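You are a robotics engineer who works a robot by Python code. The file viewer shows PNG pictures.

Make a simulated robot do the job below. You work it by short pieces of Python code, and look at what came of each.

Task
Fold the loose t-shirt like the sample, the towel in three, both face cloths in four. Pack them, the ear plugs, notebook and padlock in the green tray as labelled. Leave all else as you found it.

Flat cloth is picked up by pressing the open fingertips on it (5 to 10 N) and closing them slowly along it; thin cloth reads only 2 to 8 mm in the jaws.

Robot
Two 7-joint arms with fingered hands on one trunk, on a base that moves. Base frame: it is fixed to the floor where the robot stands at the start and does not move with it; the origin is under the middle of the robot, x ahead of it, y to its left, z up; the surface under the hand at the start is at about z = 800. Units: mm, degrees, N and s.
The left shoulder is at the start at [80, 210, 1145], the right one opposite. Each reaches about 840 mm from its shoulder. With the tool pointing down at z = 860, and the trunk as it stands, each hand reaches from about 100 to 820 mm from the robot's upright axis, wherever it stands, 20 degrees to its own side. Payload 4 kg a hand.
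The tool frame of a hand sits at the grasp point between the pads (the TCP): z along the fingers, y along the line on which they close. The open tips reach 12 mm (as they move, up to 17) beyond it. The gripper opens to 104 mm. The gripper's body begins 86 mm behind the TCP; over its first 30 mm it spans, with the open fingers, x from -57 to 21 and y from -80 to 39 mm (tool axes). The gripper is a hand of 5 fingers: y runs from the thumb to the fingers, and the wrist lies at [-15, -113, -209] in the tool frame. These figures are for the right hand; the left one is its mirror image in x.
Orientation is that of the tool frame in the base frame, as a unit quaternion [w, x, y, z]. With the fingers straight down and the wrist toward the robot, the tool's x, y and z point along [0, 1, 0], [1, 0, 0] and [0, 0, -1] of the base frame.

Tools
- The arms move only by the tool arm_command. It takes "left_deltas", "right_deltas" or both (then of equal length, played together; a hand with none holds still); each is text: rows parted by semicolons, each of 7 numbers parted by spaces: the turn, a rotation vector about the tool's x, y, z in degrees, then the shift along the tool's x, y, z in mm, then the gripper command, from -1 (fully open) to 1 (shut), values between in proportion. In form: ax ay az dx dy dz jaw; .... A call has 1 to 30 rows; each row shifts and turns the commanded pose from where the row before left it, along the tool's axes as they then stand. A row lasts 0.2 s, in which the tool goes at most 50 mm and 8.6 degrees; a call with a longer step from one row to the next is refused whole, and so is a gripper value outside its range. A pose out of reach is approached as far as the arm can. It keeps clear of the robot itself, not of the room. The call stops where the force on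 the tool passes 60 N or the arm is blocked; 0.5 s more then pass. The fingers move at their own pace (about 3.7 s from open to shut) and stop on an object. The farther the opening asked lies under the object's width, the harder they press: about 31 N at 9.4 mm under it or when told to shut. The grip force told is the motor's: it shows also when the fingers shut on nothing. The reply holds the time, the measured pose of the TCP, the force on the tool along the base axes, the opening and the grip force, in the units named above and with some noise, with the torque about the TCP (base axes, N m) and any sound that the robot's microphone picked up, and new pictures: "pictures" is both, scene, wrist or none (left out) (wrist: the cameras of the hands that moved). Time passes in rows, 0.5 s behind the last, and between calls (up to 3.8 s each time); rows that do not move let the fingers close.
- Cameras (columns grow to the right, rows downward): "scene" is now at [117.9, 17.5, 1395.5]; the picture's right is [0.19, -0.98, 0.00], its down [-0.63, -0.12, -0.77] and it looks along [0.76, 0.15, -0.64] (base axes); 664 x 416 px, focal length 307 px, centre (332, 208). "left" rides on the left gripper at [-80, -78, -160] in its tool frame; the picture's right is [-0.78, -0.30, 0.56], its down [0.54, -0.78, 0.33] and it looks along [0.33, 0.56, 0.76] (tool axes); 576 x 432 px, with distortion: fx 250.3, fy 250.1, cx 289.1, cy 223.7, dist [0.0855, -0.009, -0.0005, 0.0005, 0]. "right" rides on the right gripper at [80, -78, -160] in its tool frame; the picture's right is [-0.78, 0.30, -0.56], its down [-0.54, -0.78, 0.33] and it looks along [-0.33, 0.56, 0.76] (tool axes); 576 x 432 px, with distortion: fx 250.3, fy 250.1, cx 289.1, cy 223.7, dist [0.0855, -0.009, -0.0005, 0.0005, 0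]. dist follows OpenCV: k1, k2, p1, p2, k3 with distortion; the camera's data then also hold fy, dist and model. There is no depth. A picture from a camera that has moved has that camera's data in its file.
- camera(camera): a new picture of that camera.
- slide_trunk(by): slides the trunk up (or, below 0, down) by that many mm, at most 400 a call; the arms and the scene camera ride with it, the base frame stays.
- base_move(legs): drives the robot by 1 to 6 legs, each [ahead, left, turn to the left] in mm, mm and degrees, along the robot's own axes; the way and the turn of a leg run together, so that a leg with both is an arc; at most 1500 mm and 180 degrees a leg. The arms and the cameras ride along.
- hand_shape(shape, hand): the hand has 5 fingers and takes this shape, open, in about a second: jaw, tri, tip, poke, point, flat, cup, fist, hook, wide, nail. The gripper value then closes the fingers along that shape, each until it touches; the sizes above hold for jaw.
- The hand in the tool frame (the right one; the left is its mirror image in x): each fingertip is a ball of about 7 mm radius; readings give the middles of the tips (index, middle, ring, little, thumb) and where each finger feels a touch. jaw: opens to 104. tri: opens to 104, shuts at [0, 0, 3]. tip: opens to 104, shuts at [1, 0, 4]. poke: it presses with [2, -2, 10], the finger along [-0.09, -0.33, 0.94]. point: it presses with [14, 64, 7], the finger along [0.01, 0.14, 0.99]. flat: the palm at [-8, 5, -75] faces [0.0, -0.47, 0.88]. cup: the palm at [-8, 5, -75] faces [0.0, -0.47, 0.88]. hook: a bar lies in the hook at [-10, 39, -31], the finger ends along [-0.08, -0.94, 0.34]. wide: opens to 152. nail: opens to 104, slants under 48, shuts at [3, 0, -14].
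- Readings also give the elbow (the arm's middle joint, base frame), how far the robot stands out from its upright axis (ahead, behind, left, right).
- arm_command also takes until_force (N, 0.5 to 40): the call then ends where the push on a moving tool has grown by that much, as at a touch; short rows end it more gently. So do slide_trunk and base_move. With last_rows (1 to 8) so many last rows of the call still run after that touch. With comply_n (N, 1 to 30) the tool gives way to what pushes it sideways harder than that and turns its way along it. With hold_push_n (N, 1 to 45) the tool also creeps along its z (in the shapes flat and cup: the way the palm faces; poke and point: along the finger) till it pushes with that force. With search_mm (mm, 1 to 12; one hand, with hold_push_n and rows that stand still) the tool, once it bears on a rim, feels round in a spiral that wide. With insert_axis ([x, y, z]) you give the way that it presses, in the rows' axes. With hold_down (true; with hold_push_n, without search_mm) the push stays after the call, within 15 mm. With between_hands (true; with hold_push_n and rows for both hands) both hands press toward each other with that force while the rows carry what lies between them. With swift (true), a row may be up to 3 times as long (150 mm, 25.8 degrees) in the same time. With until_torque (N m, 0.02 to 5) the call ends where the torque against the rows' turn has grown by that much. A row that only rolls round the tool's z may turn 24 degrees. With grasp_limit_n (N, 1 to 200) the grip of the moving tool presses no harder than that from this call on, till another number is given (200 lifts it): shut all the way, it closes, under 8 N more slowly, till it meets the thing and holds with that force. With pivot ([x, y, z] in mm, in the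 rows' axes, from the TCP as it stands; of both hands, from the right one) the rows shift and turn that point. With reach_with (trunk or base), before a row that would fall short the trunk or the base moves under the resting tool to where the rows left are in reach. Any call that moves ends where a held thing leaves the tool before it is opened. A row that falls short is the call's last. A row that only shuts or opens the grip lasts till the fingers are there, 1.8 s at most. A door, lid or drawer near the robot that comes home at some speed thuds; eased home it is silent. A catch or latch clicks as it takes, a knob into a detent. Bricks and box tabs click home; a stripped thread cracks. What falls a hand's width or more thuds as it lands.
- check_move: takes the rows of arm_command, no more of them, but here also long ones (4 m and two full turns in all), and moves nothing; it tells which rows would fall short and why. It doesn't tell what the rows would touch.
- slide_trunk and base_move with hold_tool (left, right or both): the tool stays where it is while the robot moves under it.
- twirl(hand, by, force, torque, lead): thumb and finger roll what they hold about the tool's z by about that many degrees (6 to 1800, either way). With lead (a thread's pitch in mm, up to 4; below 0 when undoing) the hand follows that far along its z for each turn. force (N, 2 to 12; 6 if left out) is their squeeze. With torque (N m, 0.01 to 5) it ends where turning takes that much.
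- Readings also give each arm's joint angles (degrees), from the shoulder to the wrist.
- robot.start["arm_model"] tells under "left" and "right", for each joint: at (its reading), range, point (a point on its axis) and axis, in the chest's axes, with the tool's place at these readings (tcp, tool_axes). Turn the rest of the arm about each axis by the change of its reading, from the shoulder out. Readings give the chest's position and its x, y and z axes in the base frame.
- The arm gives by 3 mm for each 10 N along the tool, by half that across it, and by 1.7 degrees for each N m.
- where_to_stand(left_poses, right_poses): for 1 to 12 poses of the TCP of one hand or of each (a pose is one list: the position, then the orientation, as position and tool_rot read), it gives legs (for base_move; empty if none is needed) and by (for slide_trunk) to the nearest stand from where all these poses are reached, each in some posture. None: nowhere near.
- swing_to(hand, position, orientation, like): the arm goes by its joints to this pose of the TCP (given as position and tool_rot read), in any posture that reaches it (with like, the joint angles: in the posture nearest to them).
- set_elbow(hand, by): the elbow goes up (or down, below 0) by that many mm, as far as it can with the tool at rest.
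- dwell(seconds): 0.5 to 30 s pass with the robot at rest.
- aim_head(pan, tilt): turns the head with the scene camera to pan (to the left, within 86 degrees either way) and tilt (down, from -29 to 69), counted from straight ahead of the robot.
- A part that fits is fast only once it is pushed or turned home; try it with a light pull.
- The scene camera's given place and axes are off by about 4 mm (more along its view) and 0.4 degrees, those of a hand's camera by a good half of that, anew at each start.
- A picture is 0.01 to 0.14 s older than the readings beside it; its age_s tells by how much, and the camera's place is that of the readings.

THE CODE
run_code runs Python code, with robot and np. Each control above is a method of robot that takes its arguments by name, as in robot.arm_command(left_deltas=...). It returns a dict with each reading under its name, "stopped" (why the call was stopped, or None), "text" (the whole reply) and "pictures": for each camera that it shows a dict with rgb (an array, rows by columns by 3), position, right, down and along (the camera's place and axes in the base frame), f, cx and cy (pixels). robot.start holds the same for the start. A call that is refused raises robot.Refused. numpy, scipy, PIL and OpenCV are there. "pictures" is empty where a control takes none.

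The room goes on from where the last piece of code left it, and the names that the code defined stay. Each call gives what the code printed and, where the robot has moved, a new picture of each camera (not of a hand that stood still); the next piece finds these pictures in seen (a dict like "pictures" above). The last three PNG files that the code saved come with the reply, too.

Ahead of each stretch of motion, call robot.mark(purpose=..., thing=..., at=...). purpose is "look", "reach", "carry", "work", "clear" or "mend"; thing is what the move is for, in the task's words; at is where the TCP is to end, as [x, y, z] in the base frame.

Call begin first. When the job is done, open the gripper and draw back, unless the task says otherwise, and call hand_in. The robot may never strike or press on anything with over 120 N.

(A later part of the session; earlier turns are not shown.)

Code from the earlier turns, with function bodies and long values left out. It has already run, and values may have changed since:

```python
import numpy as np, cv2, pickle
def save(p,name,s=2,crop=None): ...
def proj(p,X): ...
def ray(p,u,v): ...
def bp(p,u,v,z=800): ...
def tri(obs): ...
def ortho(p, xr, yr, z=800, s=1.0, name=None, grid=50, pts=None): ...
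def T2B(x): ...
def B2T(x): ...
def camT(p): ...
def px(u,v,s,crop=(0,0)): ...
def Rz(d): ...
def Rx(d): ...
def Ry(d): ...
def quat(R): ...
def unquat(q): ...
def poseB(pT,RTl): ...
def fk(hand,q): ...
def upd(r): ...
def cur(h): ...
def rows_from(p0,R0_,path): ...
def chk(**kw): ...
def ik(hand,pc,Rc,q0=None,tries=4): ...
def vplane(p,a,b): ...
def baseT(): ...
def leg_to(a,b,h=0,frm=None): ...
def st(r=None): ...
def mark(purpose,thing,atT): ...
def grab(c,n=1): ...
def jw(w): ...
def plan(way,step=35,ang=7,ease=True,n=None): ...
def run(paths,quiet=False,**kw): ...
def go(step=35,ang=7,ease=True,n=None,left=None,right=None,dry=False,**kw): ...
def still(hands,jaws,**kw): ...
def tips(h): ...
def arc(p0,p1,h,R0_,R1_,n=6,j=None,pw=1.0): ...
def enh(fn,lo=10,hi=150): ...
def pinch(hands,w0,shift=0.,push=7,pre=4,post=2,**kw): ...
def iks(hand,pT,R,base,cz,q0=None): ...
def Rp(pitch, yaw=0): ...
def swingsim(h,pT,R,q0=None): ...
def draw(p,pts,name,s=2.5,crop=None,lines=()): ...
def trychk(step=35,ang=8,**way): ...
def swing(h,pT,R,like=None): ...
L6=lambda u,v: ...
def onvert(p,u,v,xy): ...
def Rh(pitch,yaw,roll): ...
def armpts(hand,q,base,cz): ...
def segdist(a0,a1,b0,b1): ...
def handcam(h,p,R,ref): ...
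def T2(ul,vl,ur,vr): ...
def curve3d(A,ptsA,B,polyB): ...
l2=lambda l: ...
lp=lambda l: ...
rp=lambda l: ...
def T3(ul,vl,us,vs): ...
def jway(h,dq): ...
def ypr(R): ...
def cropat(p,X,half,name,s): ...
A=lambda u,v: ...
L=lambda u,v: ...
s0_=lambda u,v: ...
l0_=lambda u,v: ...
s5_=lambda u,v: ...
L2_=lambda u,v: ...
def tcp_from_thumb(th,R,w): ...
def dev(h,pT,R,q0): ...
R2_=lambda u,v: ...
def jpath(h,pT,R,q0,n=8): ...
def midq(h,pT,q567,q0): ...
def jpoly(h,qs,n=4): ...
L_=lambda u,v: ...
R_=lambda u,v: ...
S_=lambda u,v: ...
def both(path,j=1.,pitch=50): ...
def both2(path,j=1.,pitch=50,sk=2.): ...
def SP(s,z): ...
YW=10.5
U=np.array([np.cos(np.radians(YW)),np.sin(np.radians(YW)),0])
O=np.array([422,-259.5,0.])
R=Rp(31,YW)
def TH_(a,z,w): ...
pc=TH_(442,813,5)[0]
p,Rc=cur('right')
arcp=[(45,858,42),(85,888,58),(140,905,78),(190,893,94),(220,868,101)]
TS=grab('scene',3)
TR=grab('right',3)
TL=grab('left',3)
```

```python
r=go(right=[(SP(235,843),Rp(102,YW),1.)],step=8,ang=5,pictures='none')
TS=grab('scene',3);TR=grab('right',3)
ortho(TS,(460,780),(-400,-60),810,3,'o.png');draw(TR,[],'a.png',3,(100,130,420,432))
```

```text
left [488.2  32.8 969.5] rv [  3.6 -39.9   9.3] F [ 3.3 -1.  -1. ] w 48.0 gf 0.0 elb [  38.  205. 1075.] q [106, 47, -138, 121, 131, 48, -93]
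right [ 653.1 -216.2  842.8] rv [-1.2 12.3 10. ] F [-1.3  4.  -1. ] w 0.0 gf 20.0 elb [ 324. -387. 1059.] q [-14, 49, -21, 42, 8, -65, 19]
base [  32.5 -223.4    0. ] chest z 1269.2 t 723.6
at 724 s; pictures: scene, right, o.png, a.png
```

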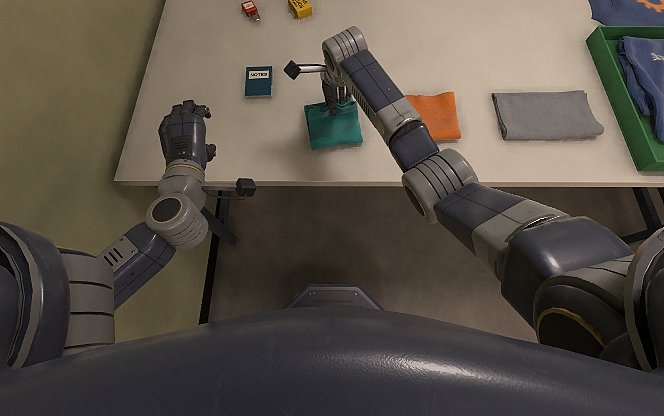

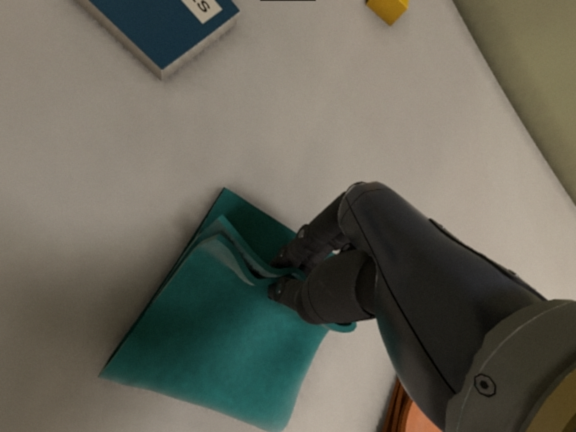

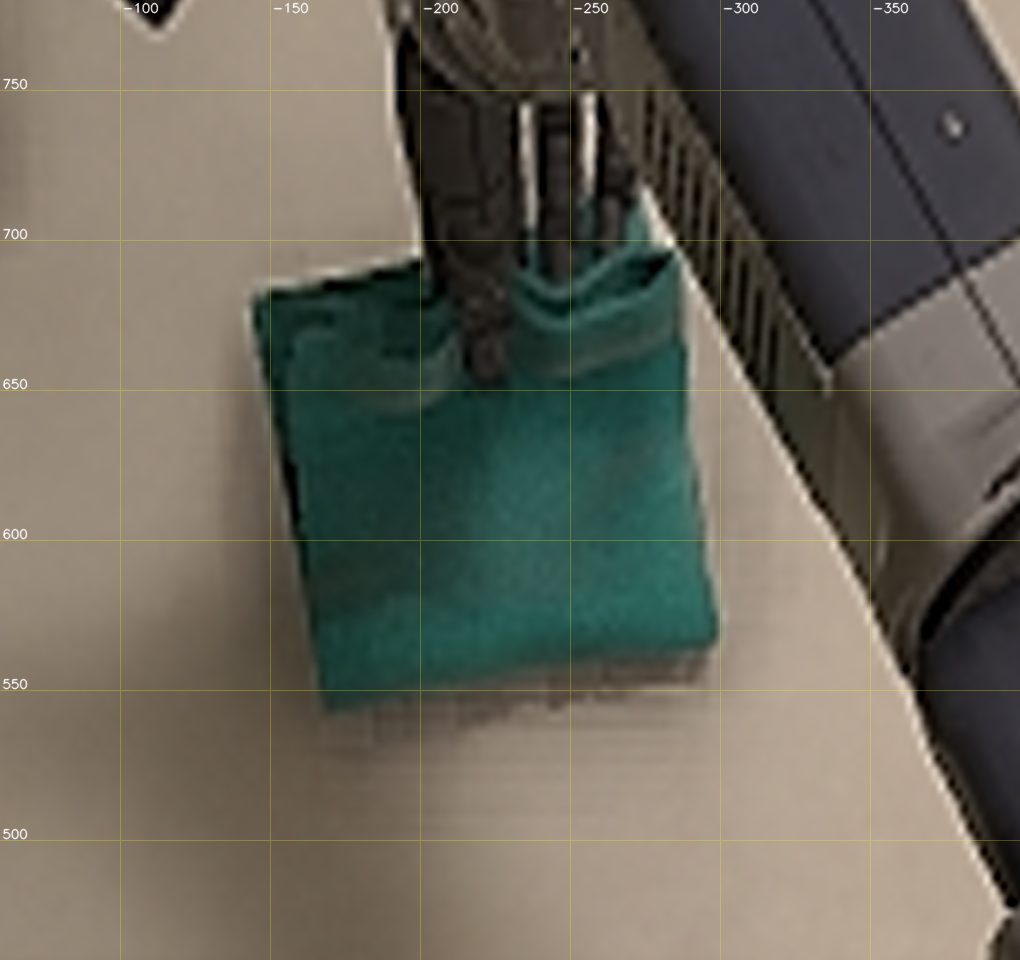

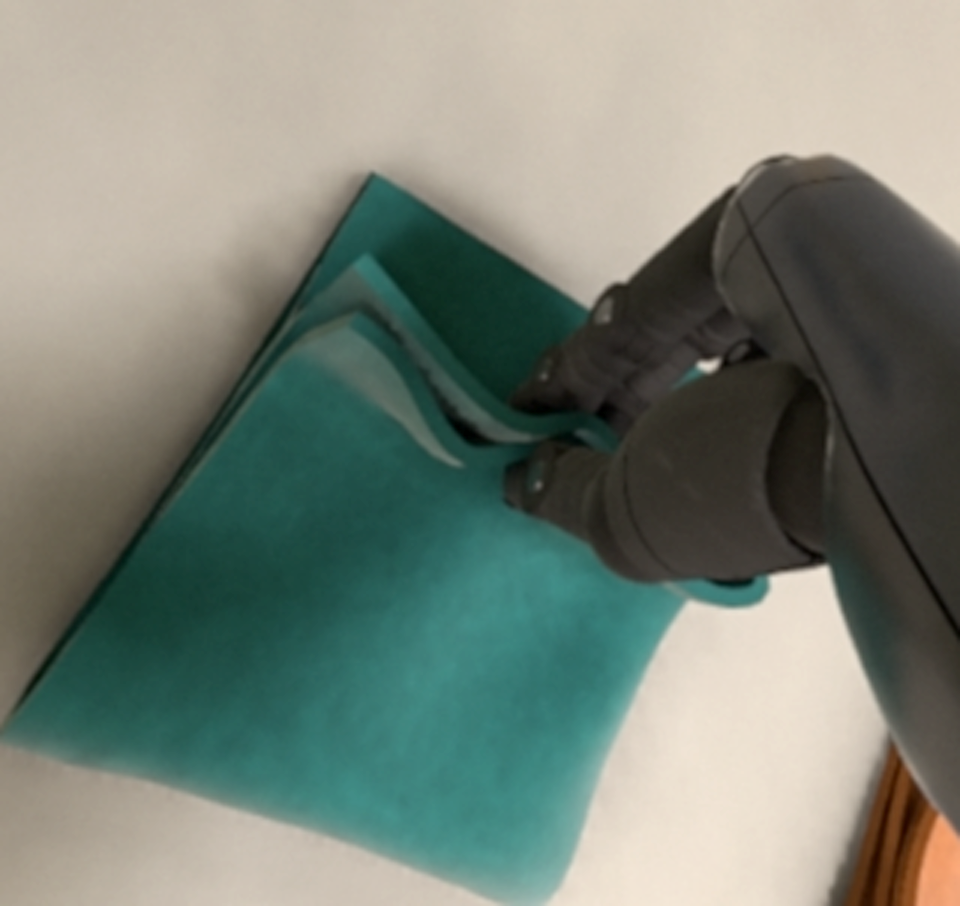

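```python
mark('clear','teal face cloth',SP(305,880))
Rr=Rp(100,YW)
r=go(right=[(SP(239,842),Rp(102,YW),1.)],n=1,pictures='none',quiet=True)
r=go(right=[(SP(250,841),Rr,jw(30))],n=6,ease=False,pictures='none',quiet=True)
r=go(right=[(SP(278,843),Rp(97,YW),jw(32)),(SP(298,856),Rp(93,YW),jw(34)),(SP(300,885),Rp(90,YW),jw(40))],step=10,ang=5,pictures='none')
TS=grab('scene',3);TR=grab('right',3)
ortho(TS,(460,780),(-400,-60),815,3,'o.png');draw(TR,[],'a.png',3,(60,150,400,432))
```

```text
left [488.4  32.7 969.4] rv [  3.6 -39.9   9.3] F [ 3.2 -1.2 -0.8] w 48.0 gf 0.1 elb [  38.  205. 1075.] q [106, 47, -138, 121, 131, 48, -93]
right [ 717.  -205.1  885. ] rv [ 0.1 -0.2 10.3] F [2.5 1.4 0.4] w 38.6 gf 0.0 elb [ 340. -382. 1077.] q [-14, 54, -21, 38, 5, -54, 20]
base [  32.5 -223.4    0. ] chest z 1269.2 t 728.2
at 728 s; pictures: scene, right, o.png, a.png
```

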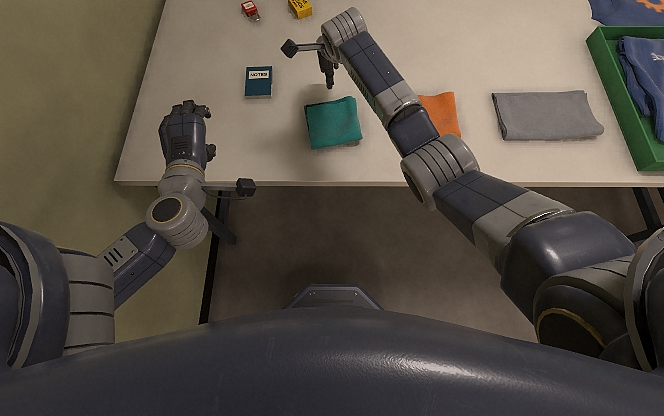

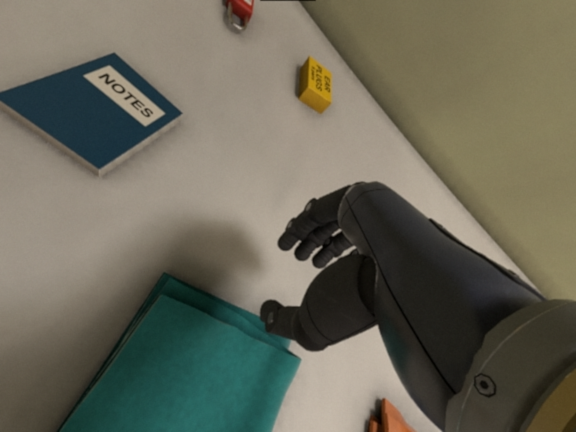

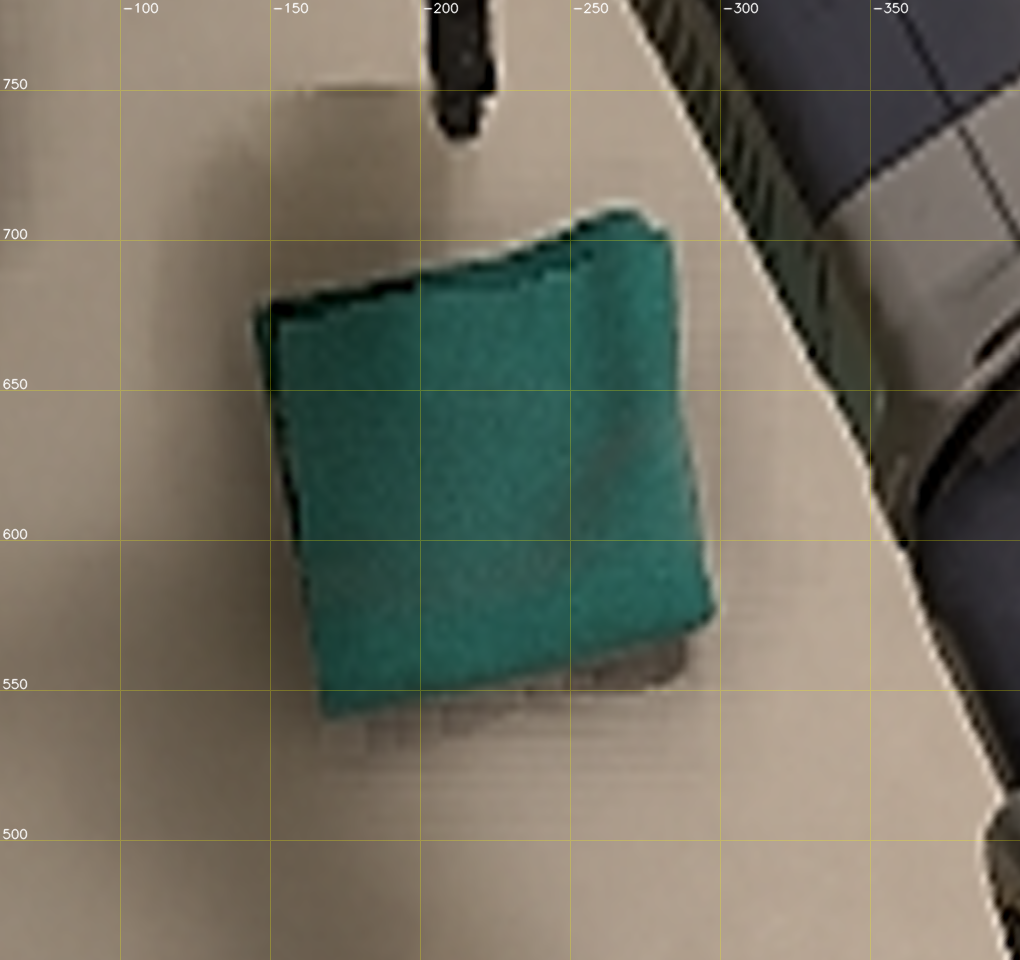

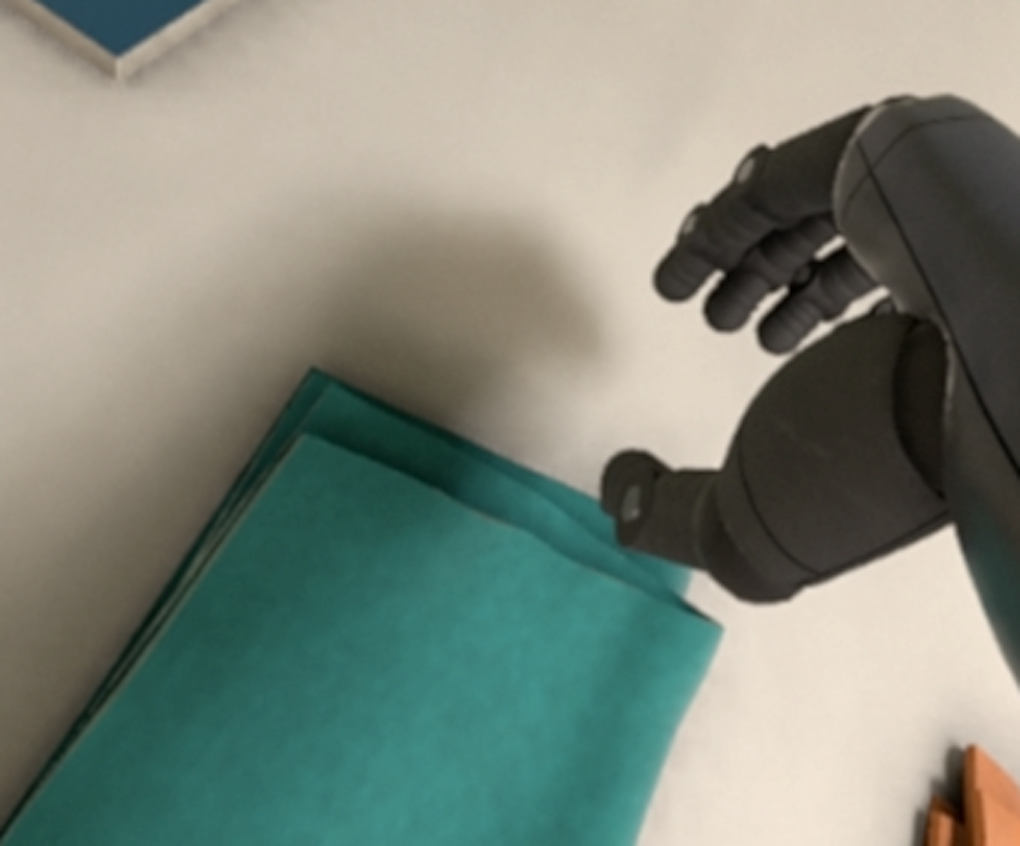

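```python
def tcp_from_finger(f,R,w,h='right'): return np.array(f,float)-R@np.array([-2.5 if h=='right' else 2.5,w/2+7.5,3.5])
R=Rp(96,11);W=92
f0=np.array([593,-226,0.])
mark('reach','teal face cloth',tcp_from_finger(f0+[0,0,822],R,W))
r=go(right=[((640,-215,885),Rp(93,11),jw(70)),(tcp_from_finger(f0+[0,0,856],R,W),R,jw(W)),(tcp_from_finger(f0+[0,0,842],R,W),R,jw(W))],step=16,ang=5,pictures='none',quiet=True)
r=go(right=[(tcp_from_finger(f0+[0,0,812],R,W),R,jw(W))],step=3,ease=False,until_force=5,pictures='none')
print(tips('right'))
```

```text
STOPPED stopped in row 10 (right hand): the force on the tool changed by as much as was asked; the commanded pose now lies on the row's line, as far along as the tool got
left [488.4  32.5 969.4] rv [  3.6 -39.9   9.3] F [ 2.8 -1.  -0.8] w 48.0 gf 0.2 elb [  39.  205. 1074.] q [106, 47, -138, 121, 131, 48, -93]
right [ 540.8 -234.1  829.5] rv [-0.5  5.7 10.7] F [-0.2  1.6  2.4] w 90.7 gf 0.1 elb [ 207. -428.  983.] q [-7, 21, -26, 80, -3, -70, 23]
base [  32.5 -223.4    0. ] chest z 1268.5 t 733.7
[[ 591.7 -218.4  820.2]
 [ 593.8 -235.1  820.4]
 [ 597.9 -250.7  824.5]
 [ 602.5 -265.6  840.7]
 [ 487.7 -244.1  831. ]]
at 734 s; pictures: scene, right
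```

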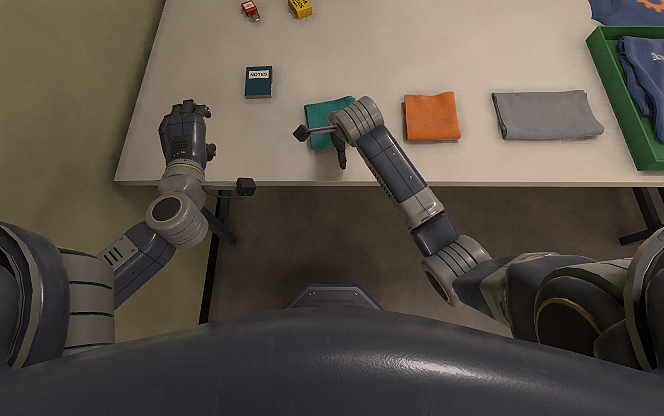

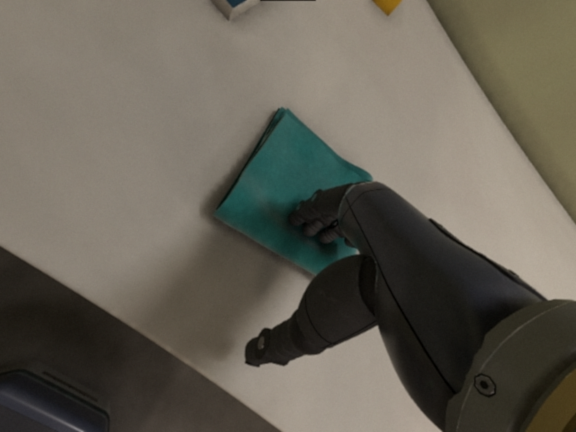

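```python
R2=Rp(95,0);fz=820
pe=tcp_from_finger((466,-235,fz),R2,W)
mark('work','teal face cloth',pe)
r=go(right=[(tcp_from_finger((520,-234,fz),Rp(95.5,3),W),Rp(95.5,3),None),(pe,R2,None)],step=10,ang=4,hold_push_n=4,pictures='none')
print(tips('right'))
TS=grab('scene',3);TR=grab('right',3)
ortho(TS,(380,700),(-400,-60),815,3,'o.png');draw(TR,[],'a.png',4,(150,60,420,330))
```

```text
left [488.3  32.7 969.5] rv [  3.6 -39.9   9.3] F [ 2.8 -1.3 -0.8] w 48.0 gf 0.1 elb [  39.  205. 1074.] q [106, 47, -138, 121, 131, 48, -93]
right [ 413.6 -232.2  828.4] rv [-0.2  4.7  0.2] F [1.6 0.9 2.9] w 91.4 gf 0.0 elb [ 103. -444.  968.] q [-13, 1, -30, 101, -21, -77, 43]
base [  32.5 -223.4    0. ] chest z 1268.5 t 737.0
[[ 466.7 -226.   820.1]
 [ 465.7 -242.8  820.3]
 [ 466.6 -260.1  823.6]
 [ 468.3 -274.2  840.7]
 [ 359.6 -232.3  828.9]]
at 737 s; pictures: scene, right, o.png, a.png
```

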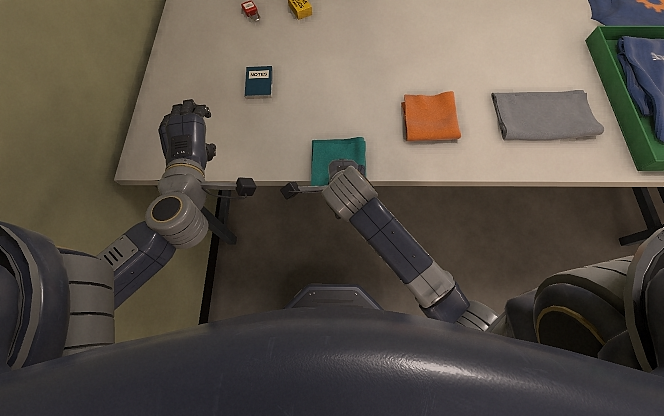

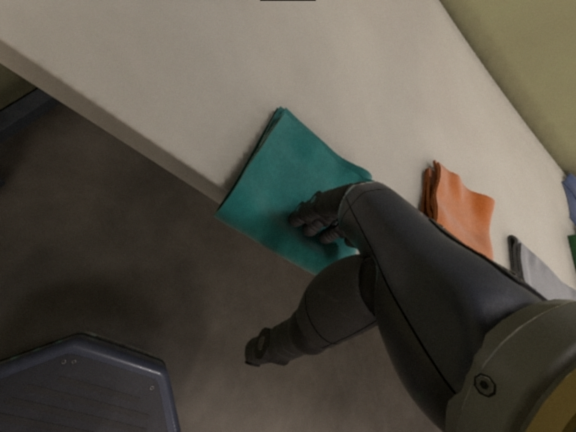

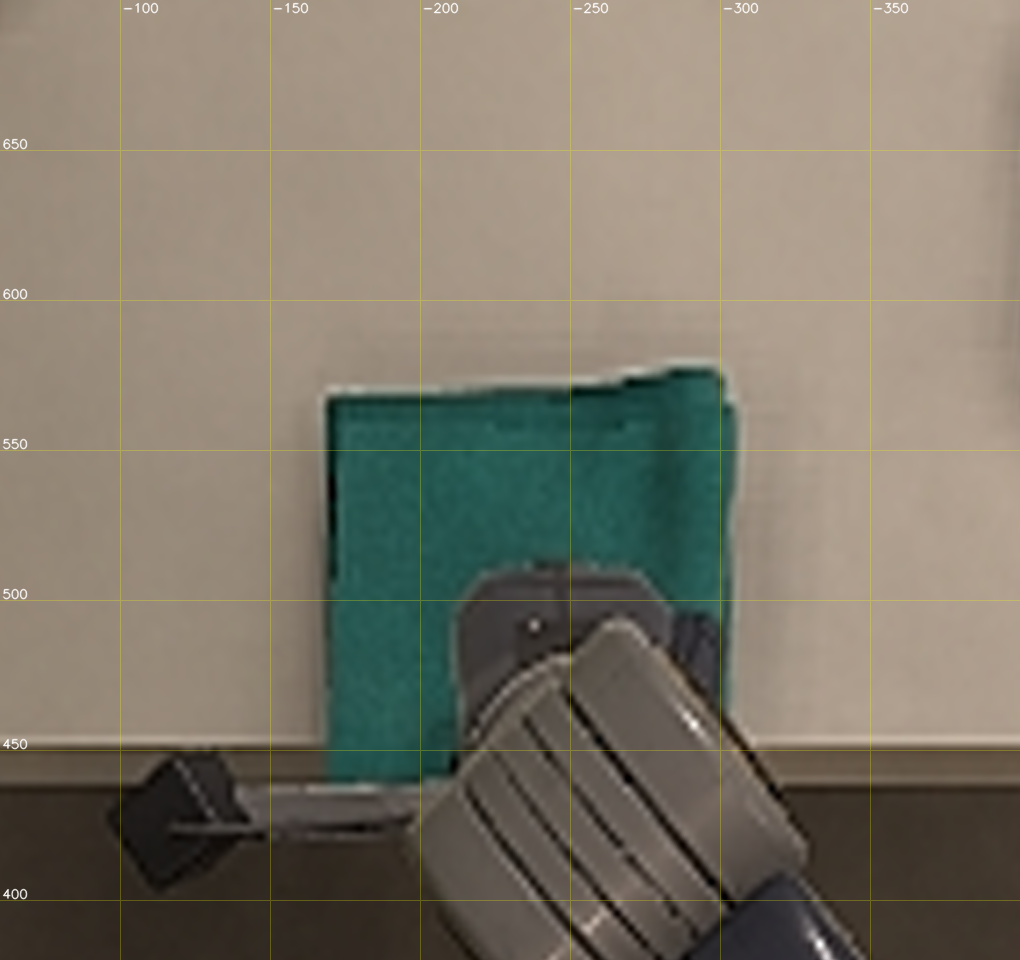

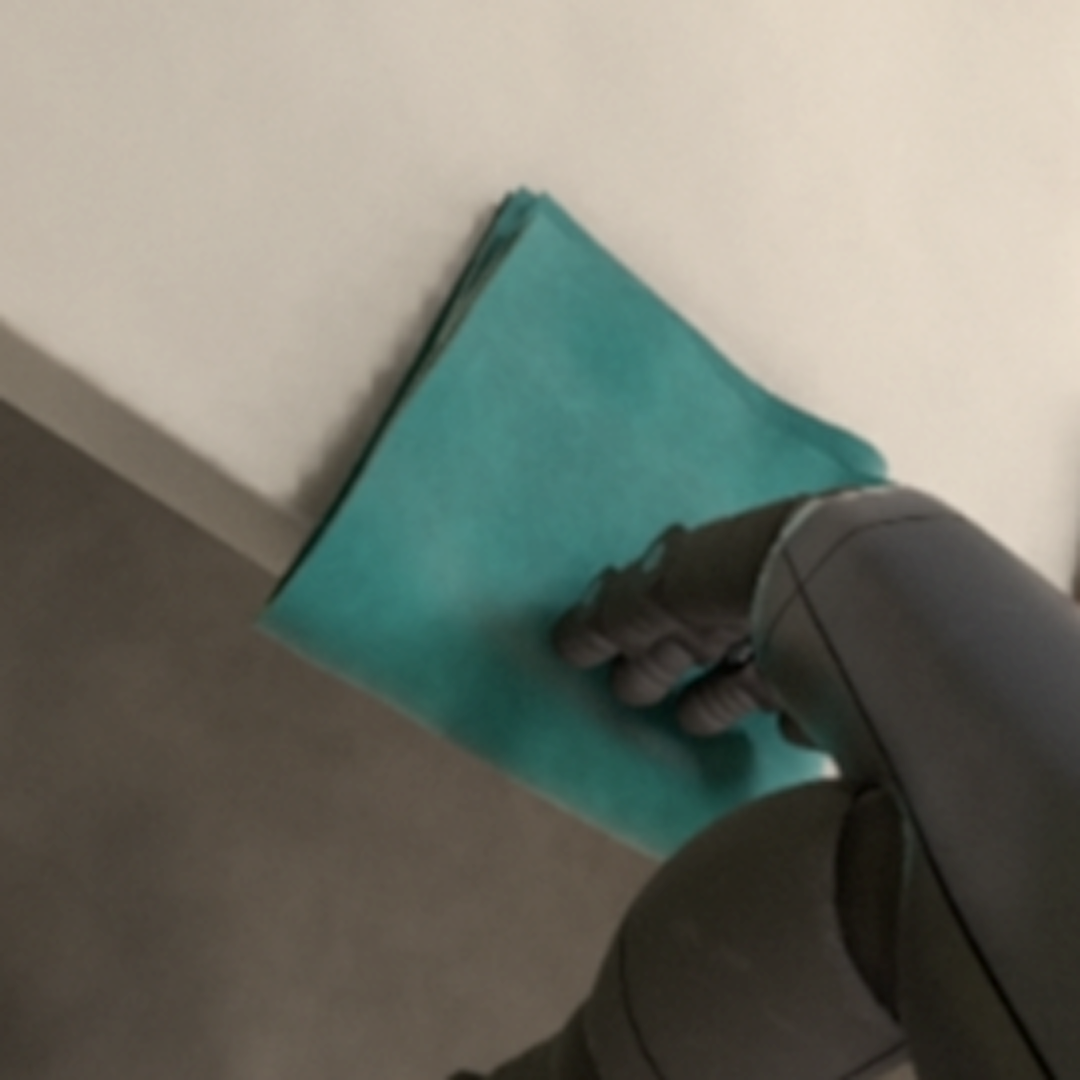

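```python
print(bp(TR,*px(260,625,4,(150,60)),815),bp(TR,*px(650,855,4,(150,60)),815))
def FW(a,b,z,pt,w,yaw=0,h='right'): R=Rp(pt,yaw);return (tcp_from_finger((a,b,z),R,w,h),R,jw(w))
def TW(a,b,z,pt,w,yaw=0): R=Rp(pt,yaw);return (tcp_from_thumb((a,b,z),R,w),R,jw(w))
bb=-234
way=[FW(459,bb-1,820,94,92),FW(462,bb-2,834,72,86),FW(474,bb-2,838,46,72),TW(443,bb,768,33,64),TW(448,bb,788,32,60),TW(449,bb,800,32,55),TW(450,bb,811,32,50)]
mark('reach','teal face cloth',way[-1][0])
r=go(right=way,step=12,ang=6,pictures='none')
print(tips('right'))
TR=grab('right',3);draw(TR,[],'a.png',5,(160,170,380,370))
```

```text
[ 426.99609827 -167.37310478  815.        ] [ 430.08232764 -263.91437757  815.        ]
left [488.3  32.6 969.4] rv [  3.6 -39.9   9.3] F [ 2.9 -1.  -0.8] w 48.0 gf 0.1 elb [  39.  205. 1074.] q [106, 47, -138, 121, 131, 48, -93]
right [ 464.2 -234.3  838.7] rv [ -0.3 -57.2   0. ] F [ 1.8  3.2 -4.2] w 49.3 gf 0.1 elb [  57. -468.  976.] q [-25, -9, -26, 71, -118, -60, 125]
base [  32.5 -223.4    0. ] chest z 1268.5 t 740.4
[[ 483.4 -228.6  862.5]
 [ 484.4 -245.   863.3]
 [ 481.2 -261.5  865.1]
 [ 472.4 -277.6  875.5]
 [ 449.9 -234.8  810.6]]
at 740 s; pictures: scene, right, a.png
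```

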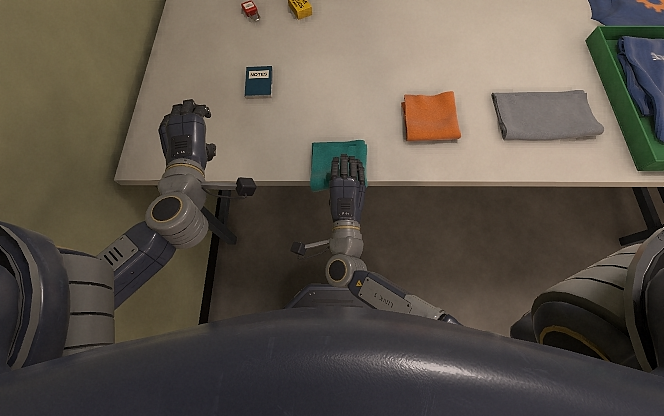

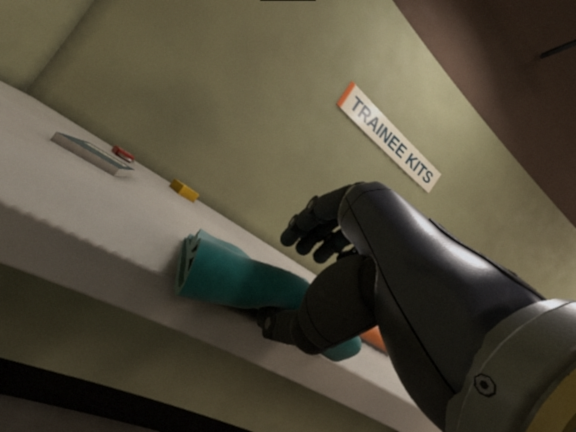

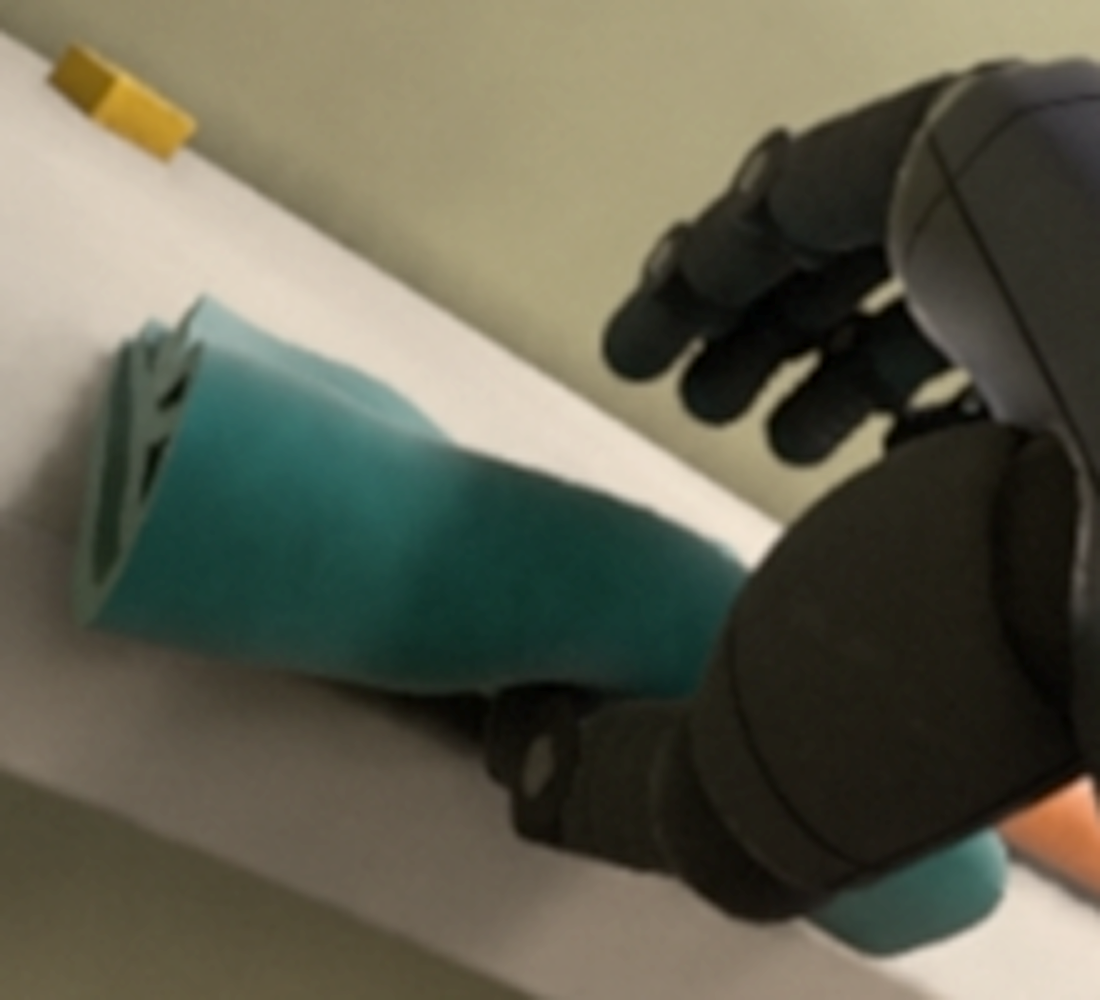

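```python
pc,R,_=TW(450,bb,812,32,7)
r=go(right=[(pc,R,1.)],n=10,ease=False,pictures='none',quiet=True)
r=still(['right'],[1,1,1],pictures='none')
print(tips('right'))
TS=grab('scene',3);TR=grab('right',3);draw(TR,[],'a.png',5,(160,170,380,370));ortho(TS,(380,700),(-400,-60),815,3,'o.png')
```

```text
left [488.2  32.6 969.5] rv [  3.6 -39.9   9.3] F [ 2.8 -1.3 -1. ] w 48.0 gf 0.0 elb [  39.  205. 1074.] q [106, 47, -138, 121, 131, 48, -93]
right [ 453.9 -233.8  822.6] rv [  0.2 -58.2  -0.1] F [ 2.4  3.3 -0.8] w 0.0 gf 20.2 elb [  61. -467.  975.] q [-26, -9, -27, 67, -119, -64, 129]
base [  32.5 -223.4    0. ] chest z 1268.5 t 743.8
[[ 459.5 -228.8  823.9]
 [ 459.  -244.1  824.2]
 [ 453.8 -261.7  823.4]
 [ 444.8 -277.2  830.3]
 [ 448.3 -234.8  807.1]]
at 744 s; pictures: scene, right, a.png, o.png
```

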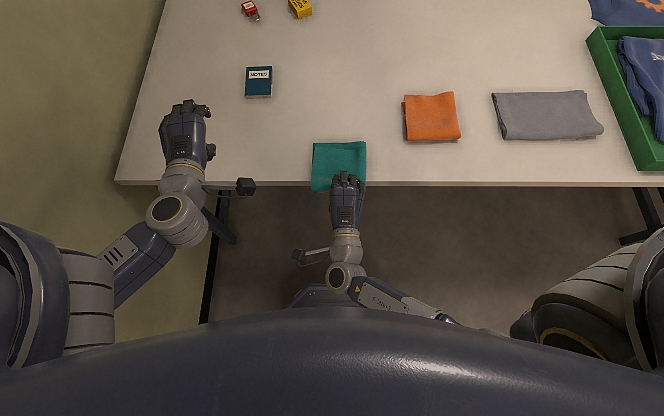

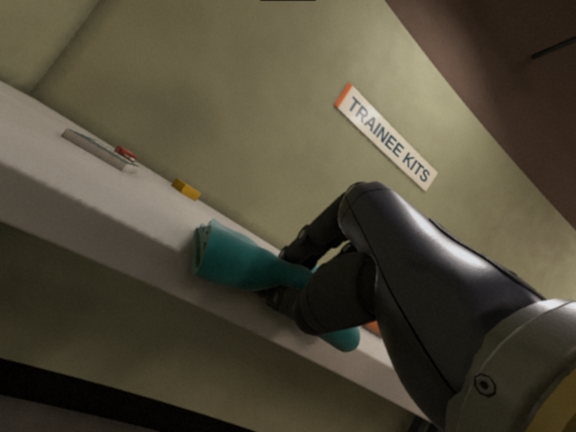

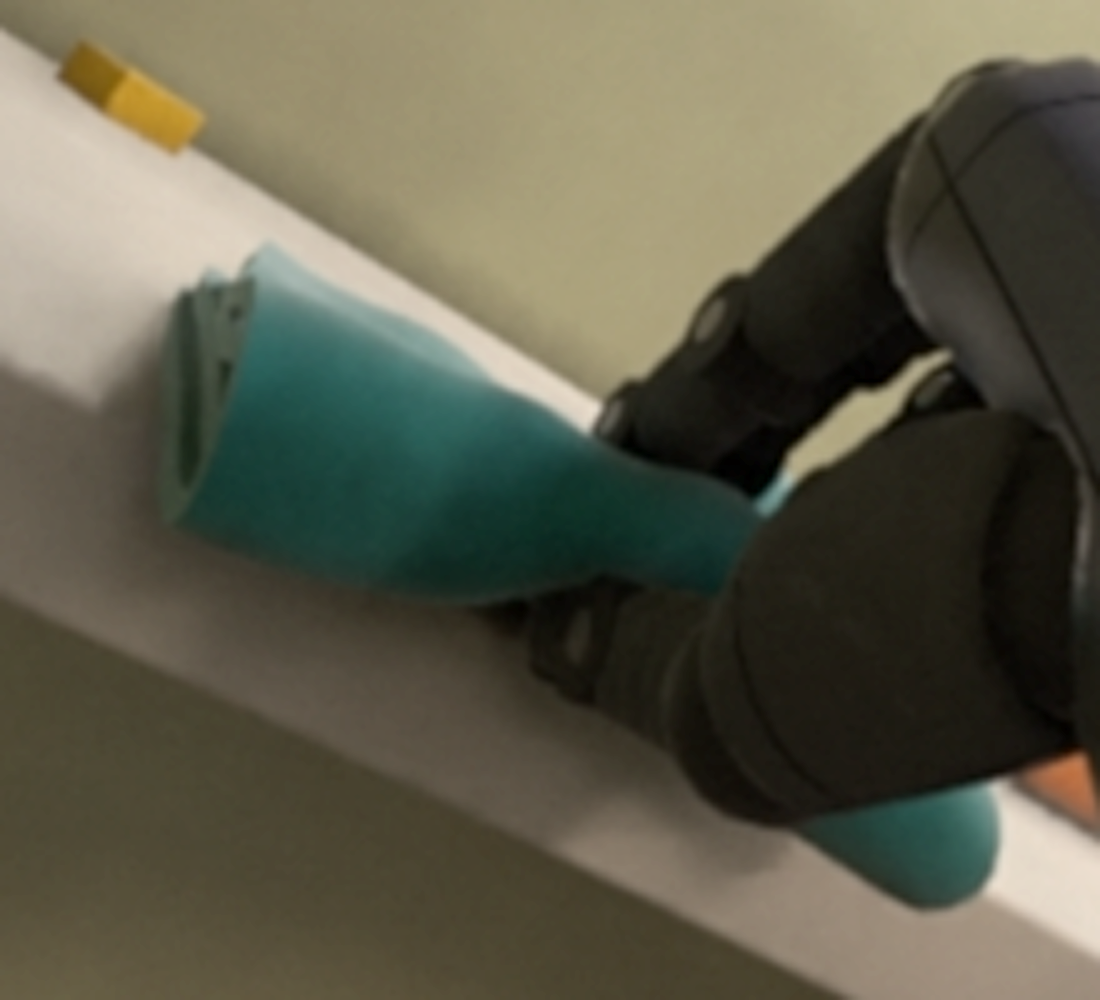

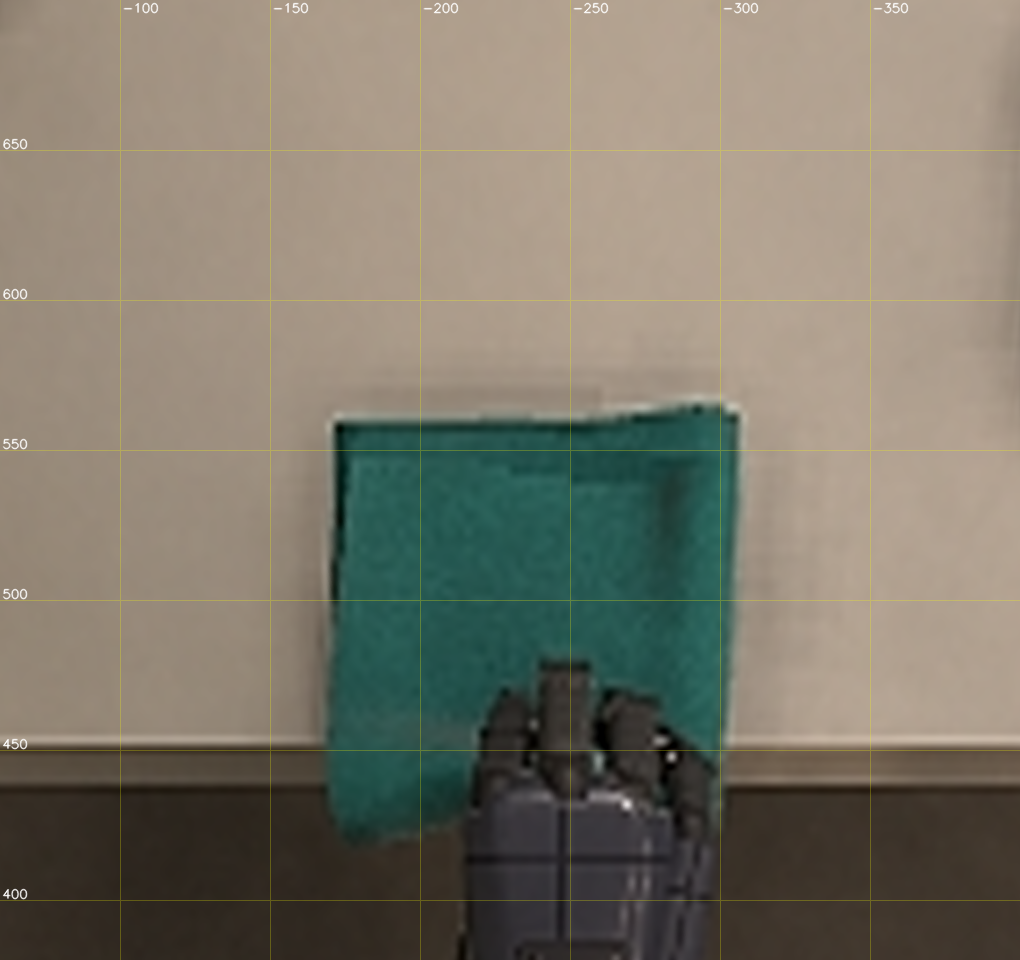

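```python
mark('carry','teal face cloth',(530,-250,1005))
r=go(right=[((468,bb,868),Rp(42,0),1.),((500,bb,920),Rp(58,0),1.),((530,bb-4,965),Rp(72,0),1.),((530,-250,1005),Rp(76,0),1.)],step=18,ang=5,pictures='none')
TS=grab('scene',3);TR=grab('right',3);TL=grab('left',3);draw(TR,[],'a.png',4,(130,170,400,400))
```

```text
left [488.4  32.7 969.4] rv [  3.6 -39.9   9.3] F [ 2.8 -1.3 -1.1] w 48.0 gf 0.0 elb [  39.  205. 1074.] q [106, 47, -138, 121, 131, 48, -93]
right [ 529.9 -250.4 1005.5] rv [  0.3 -13.9   0. ] F [ 1.8  3.4 -1.9] w 0.0 gf 19.5 elb [ 202. -418.  981.] q [-13, 21, -23, 109, -21, -86, 32]
base [  32.5 -223.4    0. ] chest z 1268.5 t 746.8
at 748 s; pictures: scene, right, a.png
```

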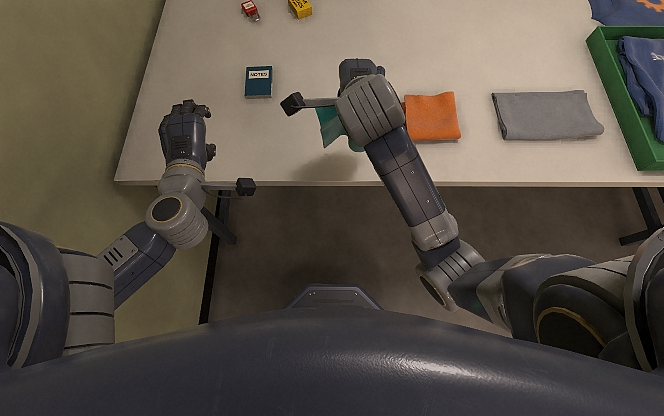

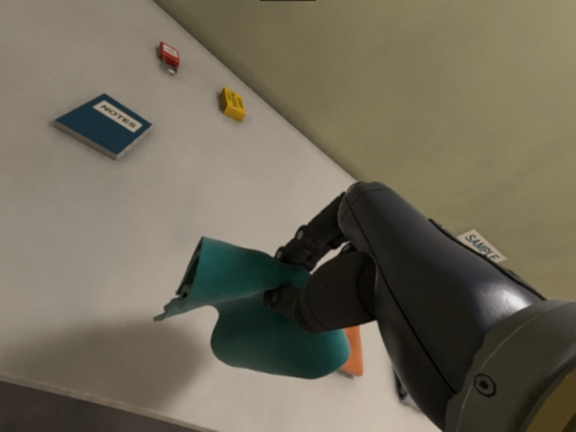

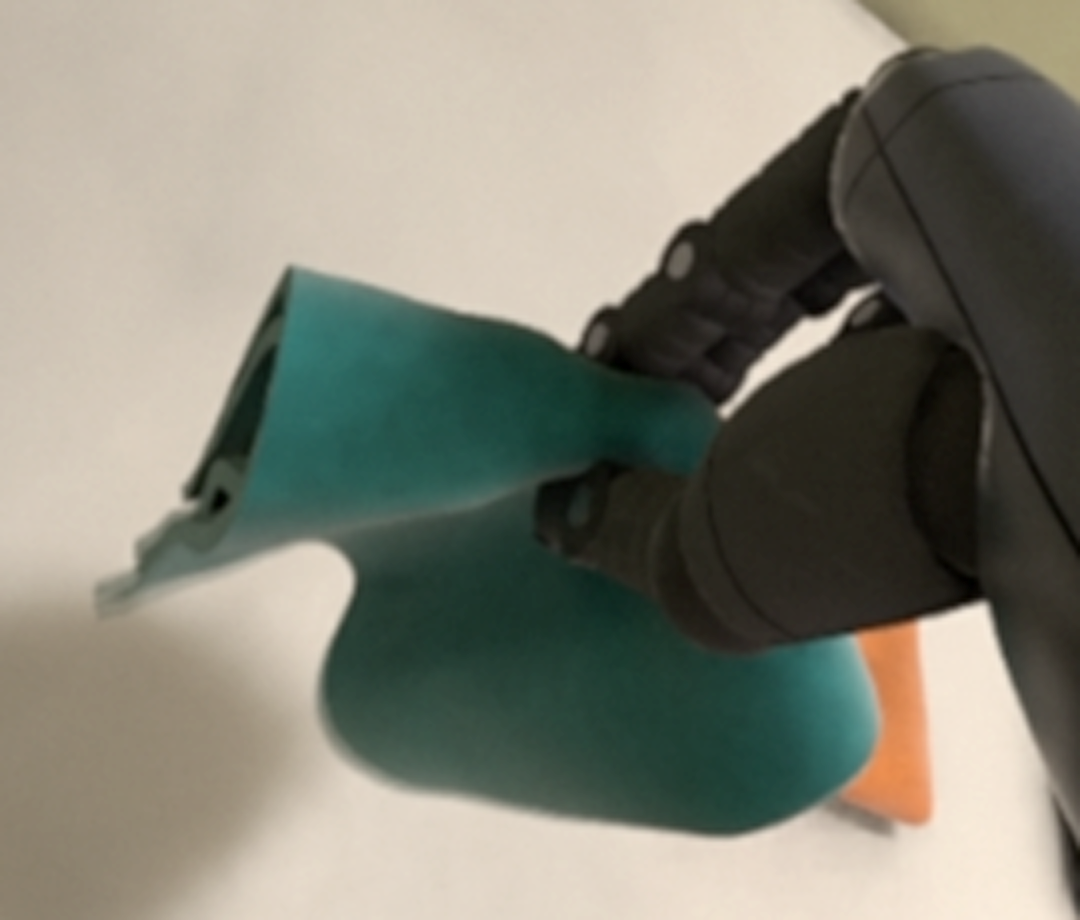

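```python
draw(TS,[],'c.png',10,(230,55,290,110));draw(TR,[],'a.png',7,(40,80,170,175));draw(TL,[],'b.png',10,(370,190,460,270))
```

```text
at 748 s; pictures: c.png, a.png, b.png
```

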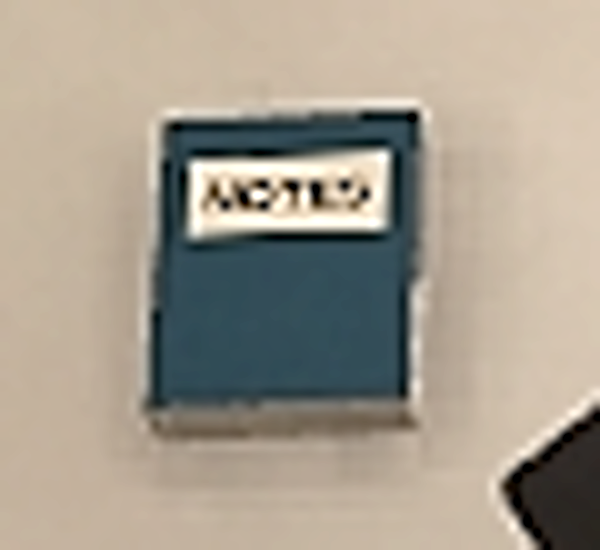

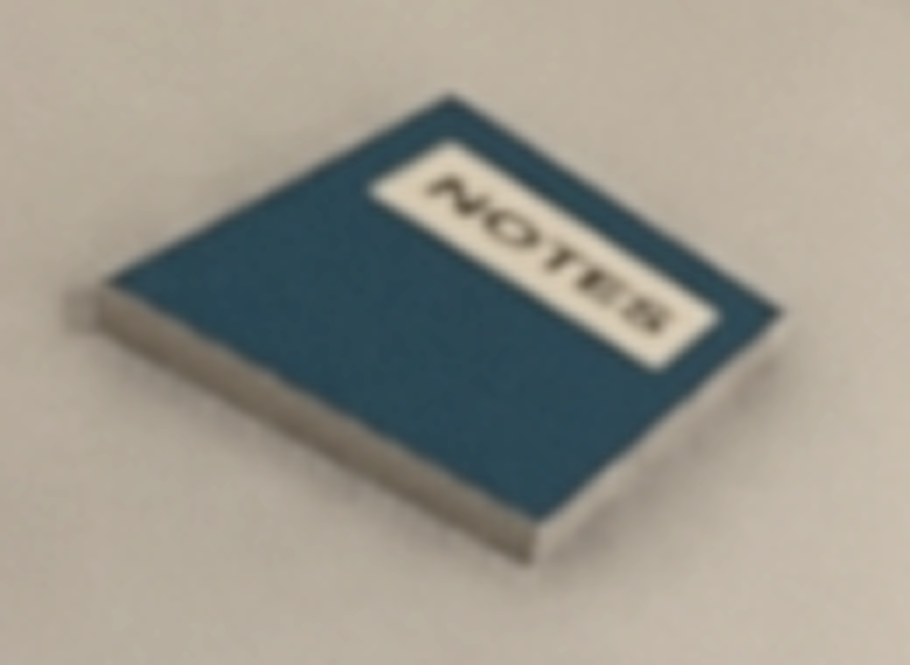

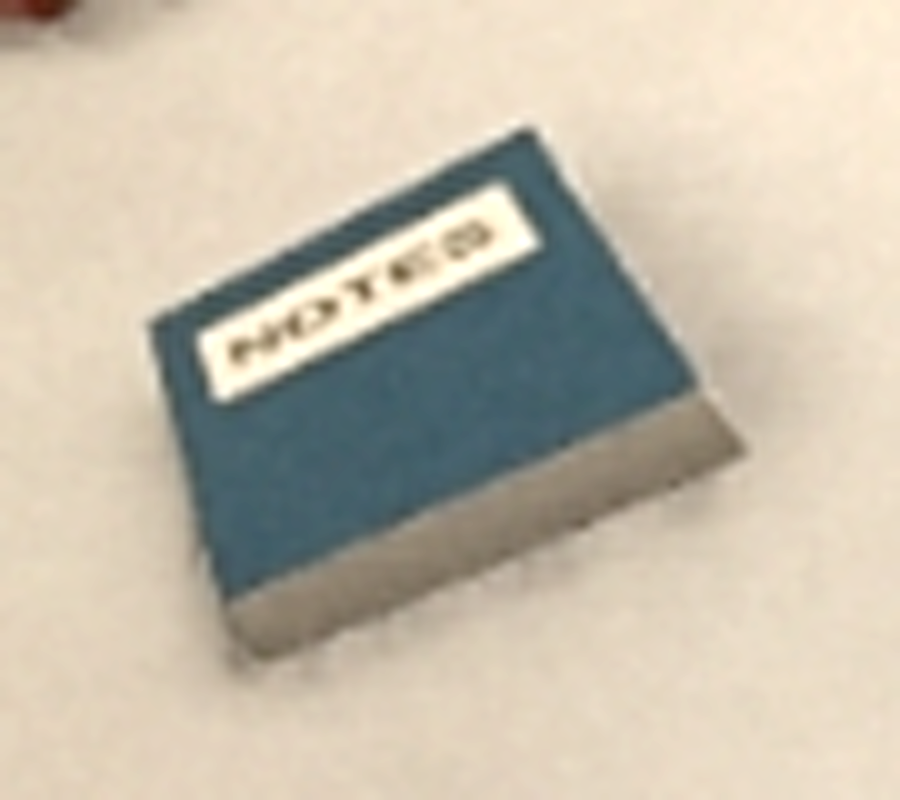

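```python
S_=lambda u,v:(TS,*px(u,v,10,(230,55)));R_=lambda u,v:(TR,*px(u,v,7,(40,80)));L_=lambda u,v:(TL,*px(u,v,10,(370,190)))
NB=[]
for nm,o in [('far L',[S_(163,119),R_(450,93),L_(148,323)]),('far R',[S_(421,110),R_(786,311),L_(531,123)]),('near R',[S_(407,397),R_(537,525),L_(698,385)]),('near L',[S_(146,404),R_(102,285),L_(224,604)]),('near R bottom',[S_(412,428),R_(532,566),L_(746,452)])]:
    x=tri(o);NB.append(x[0]);print(nm,x)
NB=np.array(NB);NC=NB[:4].mean(0);print(NC,'w',np.linalg.norm(NB[0]-NB[1]),np.linalg.norm(NB[2]-NB[3]),'l',np.linalg.norm(NB[0]-NB[3]),np.linalg.norm(NB[1]-NB[2]))
d=(NB[0]-NB[3]+NB[1]-NB[2]);print('yaw',np.degrees(np.arctan2(d[1],d[0])))
for a0,b0 in ((230,-223),(300,-223),(300,-150)):
    for yw in (-90,90):
        print(a0,b0,yw,iks('left',(NC[0],NC[1],815),Rp(90,yw),(a0,b0,0),1268,np.array([0,20,0,80,0,-60,yw*-1.])))
```

```text
far L (array([806.6,  24.7, 820.3]), array([2.8, 2.4, 1.2]))
far R (array([810.5, -47.2, 820.4]), array([3.3, 3.5, 1. ]))
near R (array([710.1, -51.6, 819.2]), array([2.1, 2.6, 0.9]))
near L (array([706.9,  19.3, 818.5]), array([2.6, 2.1, 1.2]))
near R bottom (array([712.6, -51.1, 804.5]), array([1.1, 2.3, 1.2]))
[758.525 -13.7   819.6  ] w 72.00576365819614 70.97562962031405 l 99.86235526964107 100.50353227623394
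yaw 2.8038498110315957
230 -223 -90 l q[28, 43, -35, 45, 60, -87, -97] e0 elb[473, 88, 1039]
230 -223 90 l q[-31, 36, 31, 55, -55, -91, 96] e0 elb[444, -106, 1017]
300 -223 -90 l q[54, 42, -73, 67, 77, -80, -87] e0 elb[479, 156, 1042]
300 -223 90 l q[-32, 21, 20, 74, -44, -101, 97] e0 elb[452, -67, 982]
300 -150 -90 l q[-14, 25, 30, 70, 24, -101, -100] e0 elb[485, 22, 990]
300 -150 90 l q[-47, 28, 32, 67, -50, -102, 103] e0 elb[457, -40, 996]
at 748 s; pictures: none, as the robot has not moved
```

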